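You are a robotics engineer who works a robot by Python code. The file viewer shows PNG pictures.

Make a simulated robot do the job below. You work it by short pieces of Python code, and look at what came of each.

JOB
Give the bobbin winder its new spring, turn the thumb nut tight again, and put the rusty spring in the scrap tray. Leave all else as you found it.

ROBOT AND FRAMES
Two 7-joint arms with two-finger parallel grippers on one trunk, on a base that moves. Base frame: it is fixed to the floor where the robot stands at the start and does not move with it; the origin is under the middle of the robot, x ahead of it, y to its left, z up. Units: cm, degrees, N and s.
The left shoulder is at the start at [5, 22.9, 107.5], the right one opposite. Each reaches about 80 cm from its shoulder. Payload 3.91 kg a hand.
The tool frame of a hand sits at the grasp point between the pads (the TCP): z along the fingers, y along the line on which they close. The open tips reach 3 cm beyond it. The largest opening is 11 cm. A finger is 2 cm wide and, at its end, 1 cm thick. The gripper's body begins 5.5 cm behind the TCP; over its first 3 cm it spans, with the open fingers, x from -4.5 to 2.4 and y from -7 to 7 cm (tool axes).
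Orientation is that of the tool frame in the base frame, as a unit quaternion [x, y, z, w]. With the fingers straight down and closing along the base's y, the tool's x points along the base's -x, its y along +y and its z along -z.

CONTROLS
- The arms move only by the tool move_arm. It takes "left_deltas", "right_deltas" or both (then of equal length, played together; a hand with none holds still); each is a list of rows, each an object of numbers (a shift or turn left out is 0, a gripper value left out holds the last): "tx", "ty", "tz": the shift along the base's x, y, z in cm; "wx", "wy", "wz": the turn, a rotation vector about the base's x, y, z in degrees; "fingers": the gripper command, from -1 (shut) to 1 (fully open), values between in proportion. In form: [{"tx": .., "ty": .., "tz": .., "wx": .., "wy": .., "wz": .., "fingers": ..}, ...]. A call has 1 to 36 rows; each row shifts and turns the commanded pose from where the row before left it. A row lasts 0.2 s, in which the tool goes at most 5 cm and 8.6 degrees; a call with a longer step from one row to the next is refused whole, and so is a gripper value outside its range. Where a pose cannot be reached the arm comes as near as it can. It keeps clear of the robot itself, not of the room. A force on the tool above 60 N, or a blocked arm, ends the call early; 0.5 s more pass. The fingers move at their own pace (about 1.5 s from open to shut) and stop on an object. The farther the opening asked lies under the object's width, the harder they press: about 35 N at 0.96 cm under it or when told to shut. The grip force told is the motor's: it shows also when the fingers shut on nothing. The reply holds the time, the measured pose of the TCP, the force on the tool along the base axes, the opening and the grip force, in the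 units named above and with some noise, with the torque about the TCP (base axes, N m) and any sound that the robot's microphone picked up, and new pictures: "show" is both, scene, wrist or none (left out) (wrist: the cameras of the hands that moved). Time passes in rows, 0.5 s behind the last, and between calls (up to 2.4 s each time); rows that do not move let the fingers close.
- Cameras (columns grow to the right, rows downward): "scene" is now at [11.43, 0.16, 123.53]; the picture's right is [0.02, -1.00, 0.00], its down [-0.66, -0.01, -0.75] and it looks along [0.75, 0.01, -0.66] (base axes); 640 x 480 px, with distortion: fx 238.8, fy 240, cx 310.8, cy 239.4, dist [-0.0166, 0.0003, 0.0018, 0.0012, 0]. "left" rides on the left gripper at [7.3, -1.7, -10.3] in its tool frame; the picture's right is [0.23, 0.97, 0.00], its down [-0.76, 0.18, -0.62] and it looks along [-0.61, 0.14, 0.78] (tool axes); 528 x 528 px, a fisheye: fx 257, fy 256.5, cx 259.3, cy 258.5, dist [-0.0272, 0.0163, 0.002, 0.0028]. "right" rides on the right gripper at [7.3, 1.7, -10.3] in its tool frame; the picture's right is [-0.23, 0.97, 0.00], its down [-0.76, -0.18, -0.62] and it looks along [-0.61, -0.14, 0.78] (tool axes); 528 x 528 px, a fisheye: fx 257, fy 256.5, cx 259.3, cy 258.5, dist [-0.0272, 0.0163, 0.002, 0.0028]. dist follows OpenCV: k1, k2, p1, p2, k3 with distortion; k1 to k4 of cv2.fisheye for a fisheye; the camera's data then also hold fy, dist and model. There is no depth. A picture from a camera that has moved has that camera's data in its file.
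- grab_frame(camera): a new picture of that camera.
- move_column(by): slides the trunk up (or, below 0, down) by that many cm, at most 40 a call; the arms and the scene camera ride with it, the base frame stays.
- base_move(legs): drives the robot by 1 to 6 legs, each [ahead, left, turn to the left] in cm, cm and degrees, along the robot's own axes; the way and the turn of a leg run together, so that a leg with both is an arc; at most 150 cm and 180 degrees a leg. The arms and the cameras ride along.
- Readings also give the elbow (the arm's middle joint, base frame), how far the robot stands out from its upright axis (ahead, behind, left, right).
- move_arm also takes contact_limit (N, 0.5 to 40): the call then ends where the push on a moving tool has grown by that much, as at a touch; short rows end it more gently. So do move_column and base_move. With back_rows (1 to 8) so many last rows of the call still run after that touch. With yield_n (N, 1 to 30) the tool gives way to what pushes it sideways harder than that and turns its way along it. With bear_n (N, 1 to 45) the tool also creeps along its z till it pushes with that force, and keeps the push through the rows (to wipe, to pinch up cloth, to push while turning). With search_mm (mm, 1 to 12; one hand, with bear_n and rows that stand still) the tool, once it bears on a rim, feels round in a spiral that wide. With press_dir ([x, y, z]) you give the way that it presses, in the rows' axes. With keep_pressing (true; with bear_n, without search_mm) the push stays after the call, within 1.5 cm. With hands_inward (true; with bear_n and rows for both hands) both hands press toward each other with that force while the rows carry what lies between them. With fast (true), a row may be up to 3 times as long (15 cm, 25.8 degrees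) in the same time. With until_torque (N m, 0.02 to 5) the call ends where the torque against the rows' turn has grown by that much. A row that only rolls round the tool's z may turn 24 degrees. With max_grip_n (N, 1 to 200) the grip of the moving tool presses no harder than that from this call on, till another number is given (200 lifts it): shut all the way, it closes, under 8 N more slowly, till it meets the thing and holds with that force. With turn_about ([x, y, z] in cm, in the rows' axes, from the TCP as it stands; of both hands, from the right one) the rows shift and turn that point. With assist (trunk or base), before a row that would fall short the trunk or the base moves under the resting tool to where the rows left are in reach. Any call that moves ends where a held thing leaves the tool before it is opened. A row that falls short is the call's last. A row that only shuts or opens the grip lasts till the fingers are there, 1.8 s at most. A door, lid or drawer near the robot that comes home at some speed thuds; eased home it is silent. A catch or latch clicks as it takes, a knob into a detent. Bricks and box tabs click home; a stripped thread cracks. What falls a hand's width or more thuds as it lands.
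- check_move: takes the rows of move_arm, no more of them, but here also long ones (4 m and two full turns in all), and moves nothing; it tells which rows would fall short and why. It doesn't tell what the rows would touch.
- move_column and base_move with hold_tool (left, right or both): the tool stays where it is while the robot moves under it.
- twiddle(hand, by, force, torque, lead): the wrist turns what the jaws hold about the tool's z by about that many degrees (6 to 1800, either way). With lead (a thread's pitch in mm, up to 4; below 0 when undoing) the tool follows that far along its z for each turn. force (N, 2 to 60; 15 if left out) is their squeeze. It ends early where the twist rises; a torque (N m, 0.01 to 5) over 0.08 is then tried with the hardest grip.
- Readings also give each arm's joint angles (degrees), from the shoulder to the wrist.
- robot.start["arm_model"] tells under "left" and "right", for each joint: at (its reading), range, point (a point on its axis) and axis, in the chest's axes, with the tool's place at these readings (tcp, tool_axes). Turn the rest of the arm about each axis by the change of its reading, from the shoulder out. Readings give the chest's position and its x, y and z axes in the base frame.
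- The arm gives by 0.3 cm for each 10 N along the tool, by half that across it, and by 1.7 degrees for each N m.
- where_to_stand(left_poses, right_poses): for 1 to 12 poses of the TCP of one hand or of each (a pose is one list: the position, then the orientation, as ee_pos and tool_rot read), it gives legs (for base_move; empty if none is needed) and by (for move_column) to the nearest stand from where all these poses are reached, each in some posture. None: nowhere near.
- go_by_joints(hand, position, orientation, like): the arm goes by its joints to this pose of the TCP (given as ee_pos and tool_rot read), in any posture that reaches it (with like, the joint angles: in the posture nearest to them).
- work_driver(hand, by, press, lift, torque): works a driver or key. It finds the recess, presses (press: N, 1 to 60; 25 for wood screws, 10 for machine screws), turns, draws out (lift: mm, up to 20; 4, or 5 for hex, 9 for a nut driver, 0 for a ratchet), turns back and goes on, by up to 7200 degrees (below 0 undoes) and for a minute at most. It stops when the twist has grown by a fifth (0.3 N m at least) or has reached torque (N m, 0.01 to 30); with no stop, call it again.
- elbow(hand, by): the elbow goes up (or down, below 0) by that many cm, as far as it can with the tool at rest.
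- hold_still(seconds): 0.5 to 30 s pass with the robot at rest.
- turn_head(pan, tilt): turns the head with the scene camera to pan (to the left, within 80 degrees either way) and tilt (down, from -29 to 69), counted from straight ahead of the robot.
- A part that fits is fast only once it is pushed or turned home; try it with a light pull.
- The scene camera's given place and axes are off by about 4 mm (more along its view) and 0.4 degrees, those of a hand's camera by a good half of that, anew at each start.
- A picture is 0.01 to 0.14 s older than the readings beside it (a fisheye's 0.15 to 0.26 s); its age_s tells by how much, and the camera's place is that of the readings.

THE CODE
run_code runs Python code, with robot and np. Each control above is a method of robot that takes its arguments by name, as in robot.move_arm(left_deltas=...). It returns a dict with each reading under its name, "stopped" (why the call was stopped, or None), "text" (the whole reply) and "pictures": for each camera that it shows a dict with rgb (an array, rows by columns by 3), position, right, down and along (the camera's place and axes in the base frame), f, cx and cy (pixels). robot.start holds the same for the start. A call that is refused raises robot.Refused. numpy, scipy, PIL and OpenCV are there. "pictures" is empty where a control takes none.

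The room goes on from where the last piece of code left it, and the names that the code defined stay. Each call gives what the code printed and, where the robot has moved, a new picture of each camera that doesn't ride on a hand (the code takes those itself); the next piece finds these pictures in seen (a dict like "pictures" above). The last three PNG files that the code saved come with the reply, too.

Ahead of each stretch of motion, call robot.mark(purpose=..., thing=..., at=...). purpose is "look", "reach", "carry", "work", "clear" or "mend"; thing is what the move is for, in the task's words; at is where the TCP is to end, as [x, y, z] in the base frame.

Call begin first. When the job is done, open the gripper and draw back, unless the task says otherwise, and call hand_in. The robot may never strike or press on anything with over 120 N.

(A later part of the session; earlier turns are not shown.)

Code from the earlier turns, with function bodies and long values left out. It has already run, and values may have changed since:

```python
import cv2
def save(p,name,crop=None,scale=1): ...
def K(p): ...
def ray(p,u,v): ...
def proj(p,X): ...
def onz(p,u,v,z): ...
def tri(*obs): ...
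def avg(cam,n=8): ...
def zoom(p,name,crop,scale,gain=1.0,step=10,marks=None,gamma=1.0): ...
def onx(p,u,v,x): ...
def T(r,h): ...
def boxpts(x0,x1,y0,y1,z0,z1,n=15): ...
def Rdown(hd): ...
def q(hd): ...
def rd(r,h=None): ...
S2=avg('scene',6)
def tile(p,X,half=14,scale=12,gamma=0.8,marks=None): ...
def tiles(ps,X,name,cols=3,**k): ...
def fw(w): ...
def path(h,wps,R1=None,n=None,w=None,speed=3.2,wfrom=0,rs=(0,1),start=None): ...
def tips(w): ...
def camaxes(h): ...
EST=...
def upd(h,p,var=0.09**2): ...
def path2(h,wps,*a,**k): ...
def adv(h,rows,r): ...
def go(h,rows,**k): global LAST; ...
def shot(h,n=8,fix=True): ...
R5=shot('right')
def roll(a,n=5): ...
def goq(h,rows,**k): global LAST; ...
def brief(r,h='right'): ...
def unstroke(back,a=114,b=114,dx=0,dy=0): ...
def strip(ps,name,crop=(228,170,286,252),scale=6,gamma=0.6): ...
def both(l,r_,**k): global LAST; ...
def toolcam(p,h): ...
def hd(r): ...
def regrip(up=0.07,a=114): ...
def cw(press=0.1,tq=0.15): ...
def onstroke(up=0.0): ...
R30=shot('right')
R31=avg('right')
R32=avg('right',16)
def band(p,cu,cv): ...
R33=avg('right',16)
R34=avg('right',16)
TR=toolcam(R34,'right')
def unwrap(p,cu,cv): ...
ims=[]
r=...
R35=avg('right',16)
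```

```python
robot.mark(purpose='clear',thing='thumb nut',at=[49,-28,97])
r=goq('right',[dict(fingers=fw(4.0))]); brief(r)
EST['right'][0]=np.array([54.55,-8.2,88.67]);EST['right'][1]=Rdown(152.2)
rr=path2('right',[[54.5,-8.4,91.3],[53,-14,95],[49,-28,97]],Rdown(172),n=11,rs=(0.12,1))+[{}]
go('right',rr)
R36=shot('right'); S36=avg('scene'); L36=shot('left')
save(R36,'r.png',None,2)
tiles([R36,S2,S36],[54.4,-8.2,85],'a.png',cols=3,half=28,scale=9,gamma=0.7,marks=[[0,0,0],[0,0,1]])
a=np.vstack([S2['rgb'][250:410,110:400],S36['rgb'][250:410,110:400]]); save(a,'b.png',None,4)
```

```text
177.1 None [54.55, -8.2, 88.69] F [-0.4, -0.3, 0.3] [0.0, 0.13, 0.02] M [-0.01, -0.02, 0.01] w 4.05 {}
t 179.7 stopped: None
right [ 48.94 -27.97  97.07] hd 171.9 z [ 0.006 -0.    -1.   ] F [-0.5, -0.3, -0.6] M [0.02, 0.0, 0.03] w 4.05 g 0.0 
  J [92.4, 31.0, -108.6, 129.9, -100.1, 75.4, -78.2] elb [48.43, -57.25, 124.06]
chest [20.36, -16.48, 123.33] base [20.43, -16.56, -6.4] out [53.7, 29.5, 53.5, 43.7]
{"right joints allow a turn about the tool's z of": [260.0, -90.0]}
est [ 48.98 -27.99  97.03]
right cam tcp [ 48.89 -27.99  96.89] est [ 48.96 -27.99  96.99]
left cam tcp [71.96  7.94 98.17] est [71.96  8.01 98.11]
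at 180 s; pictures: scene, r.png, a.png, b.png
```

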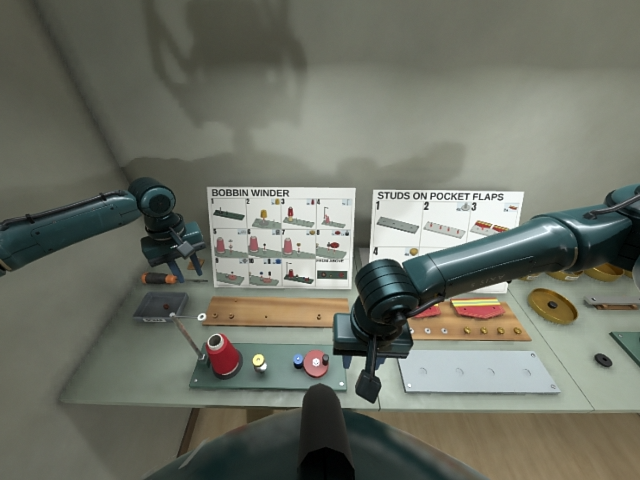

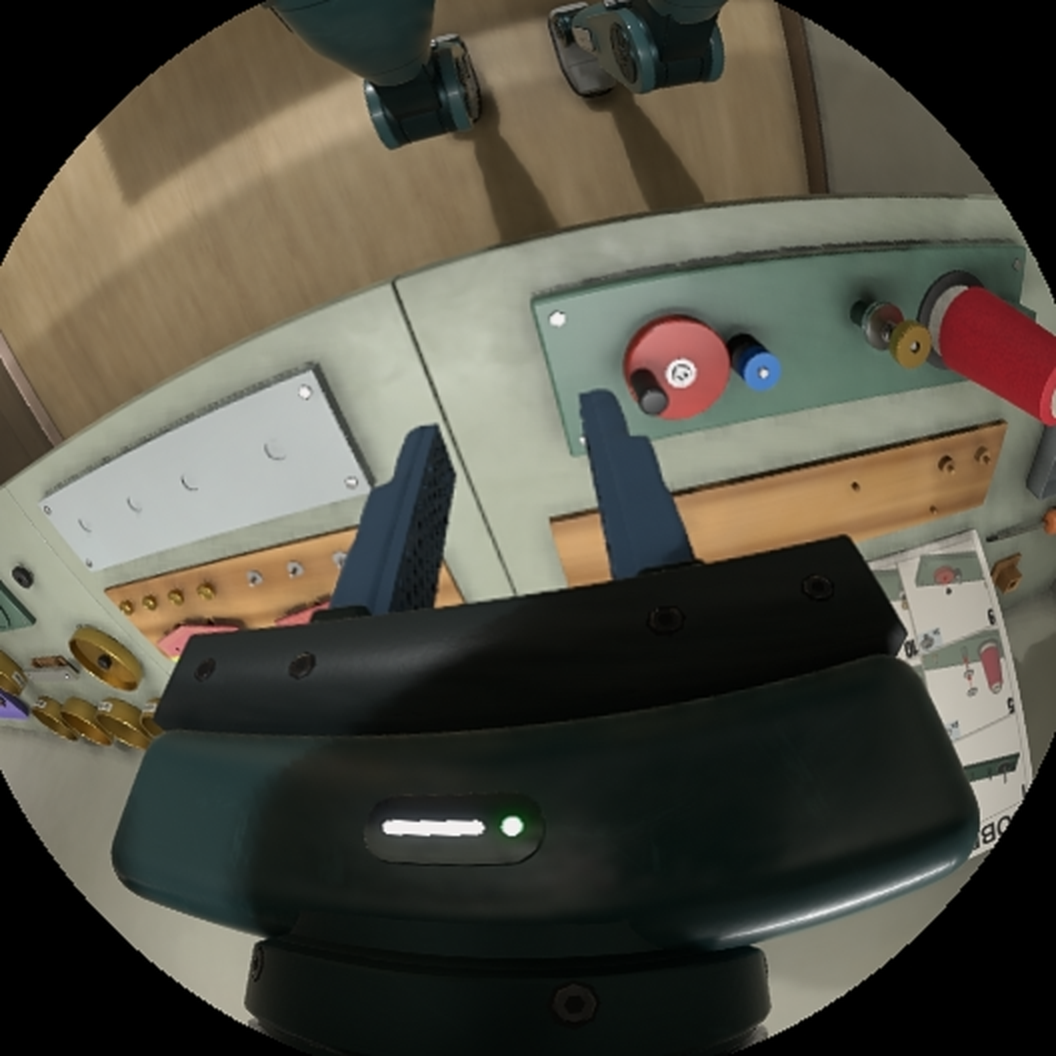

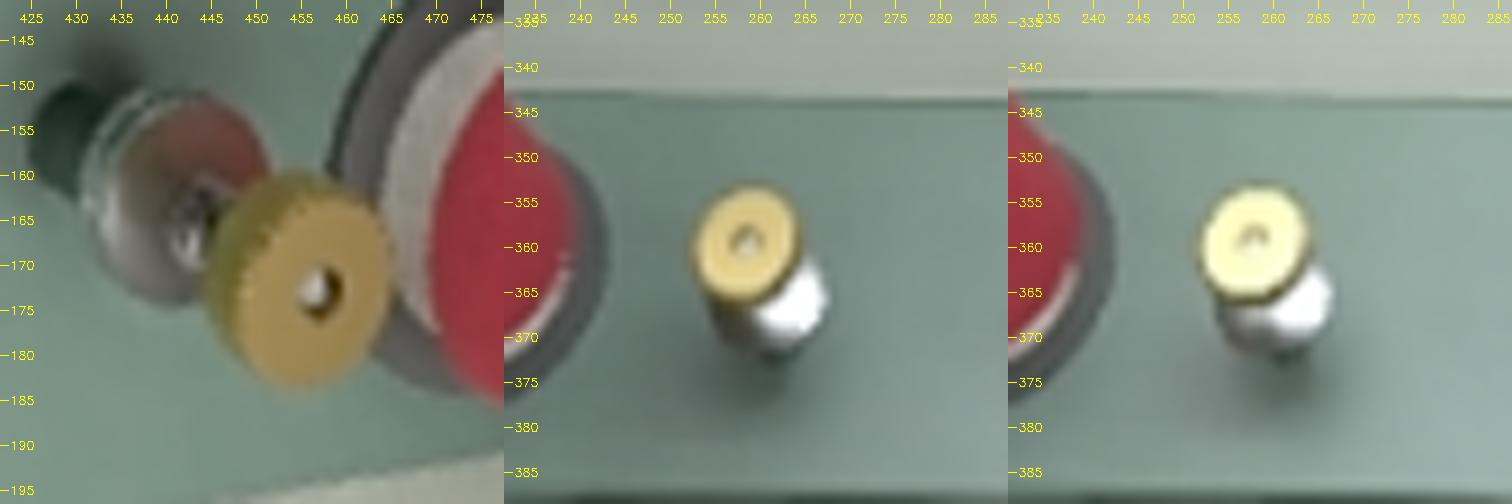

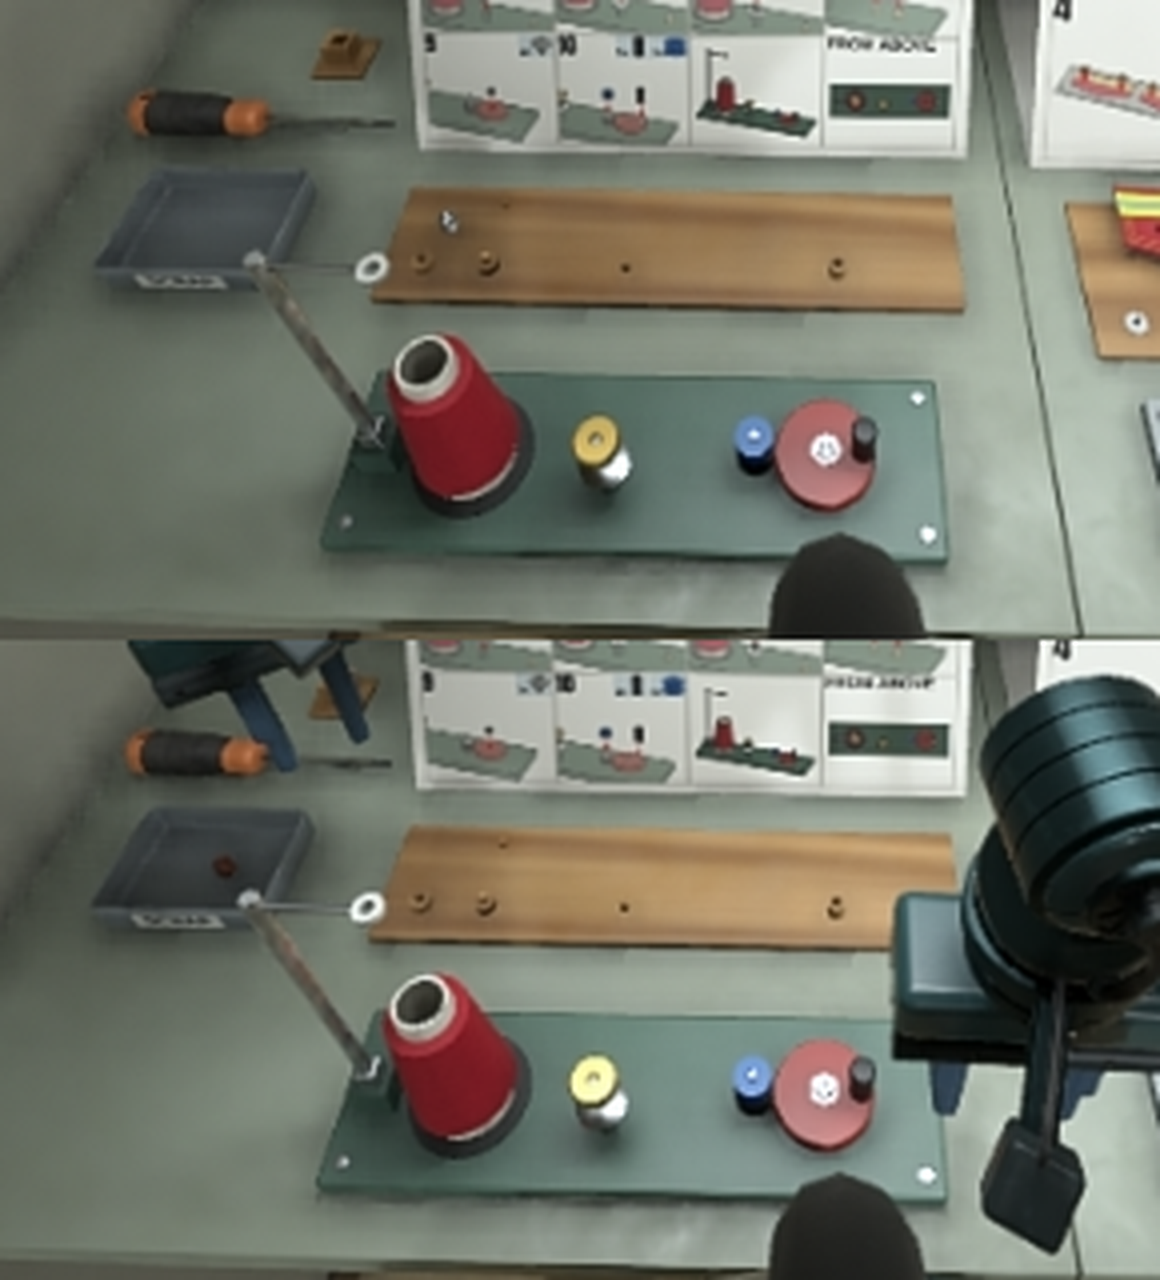

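Request:
hand_in()

```text
Handed in.
```

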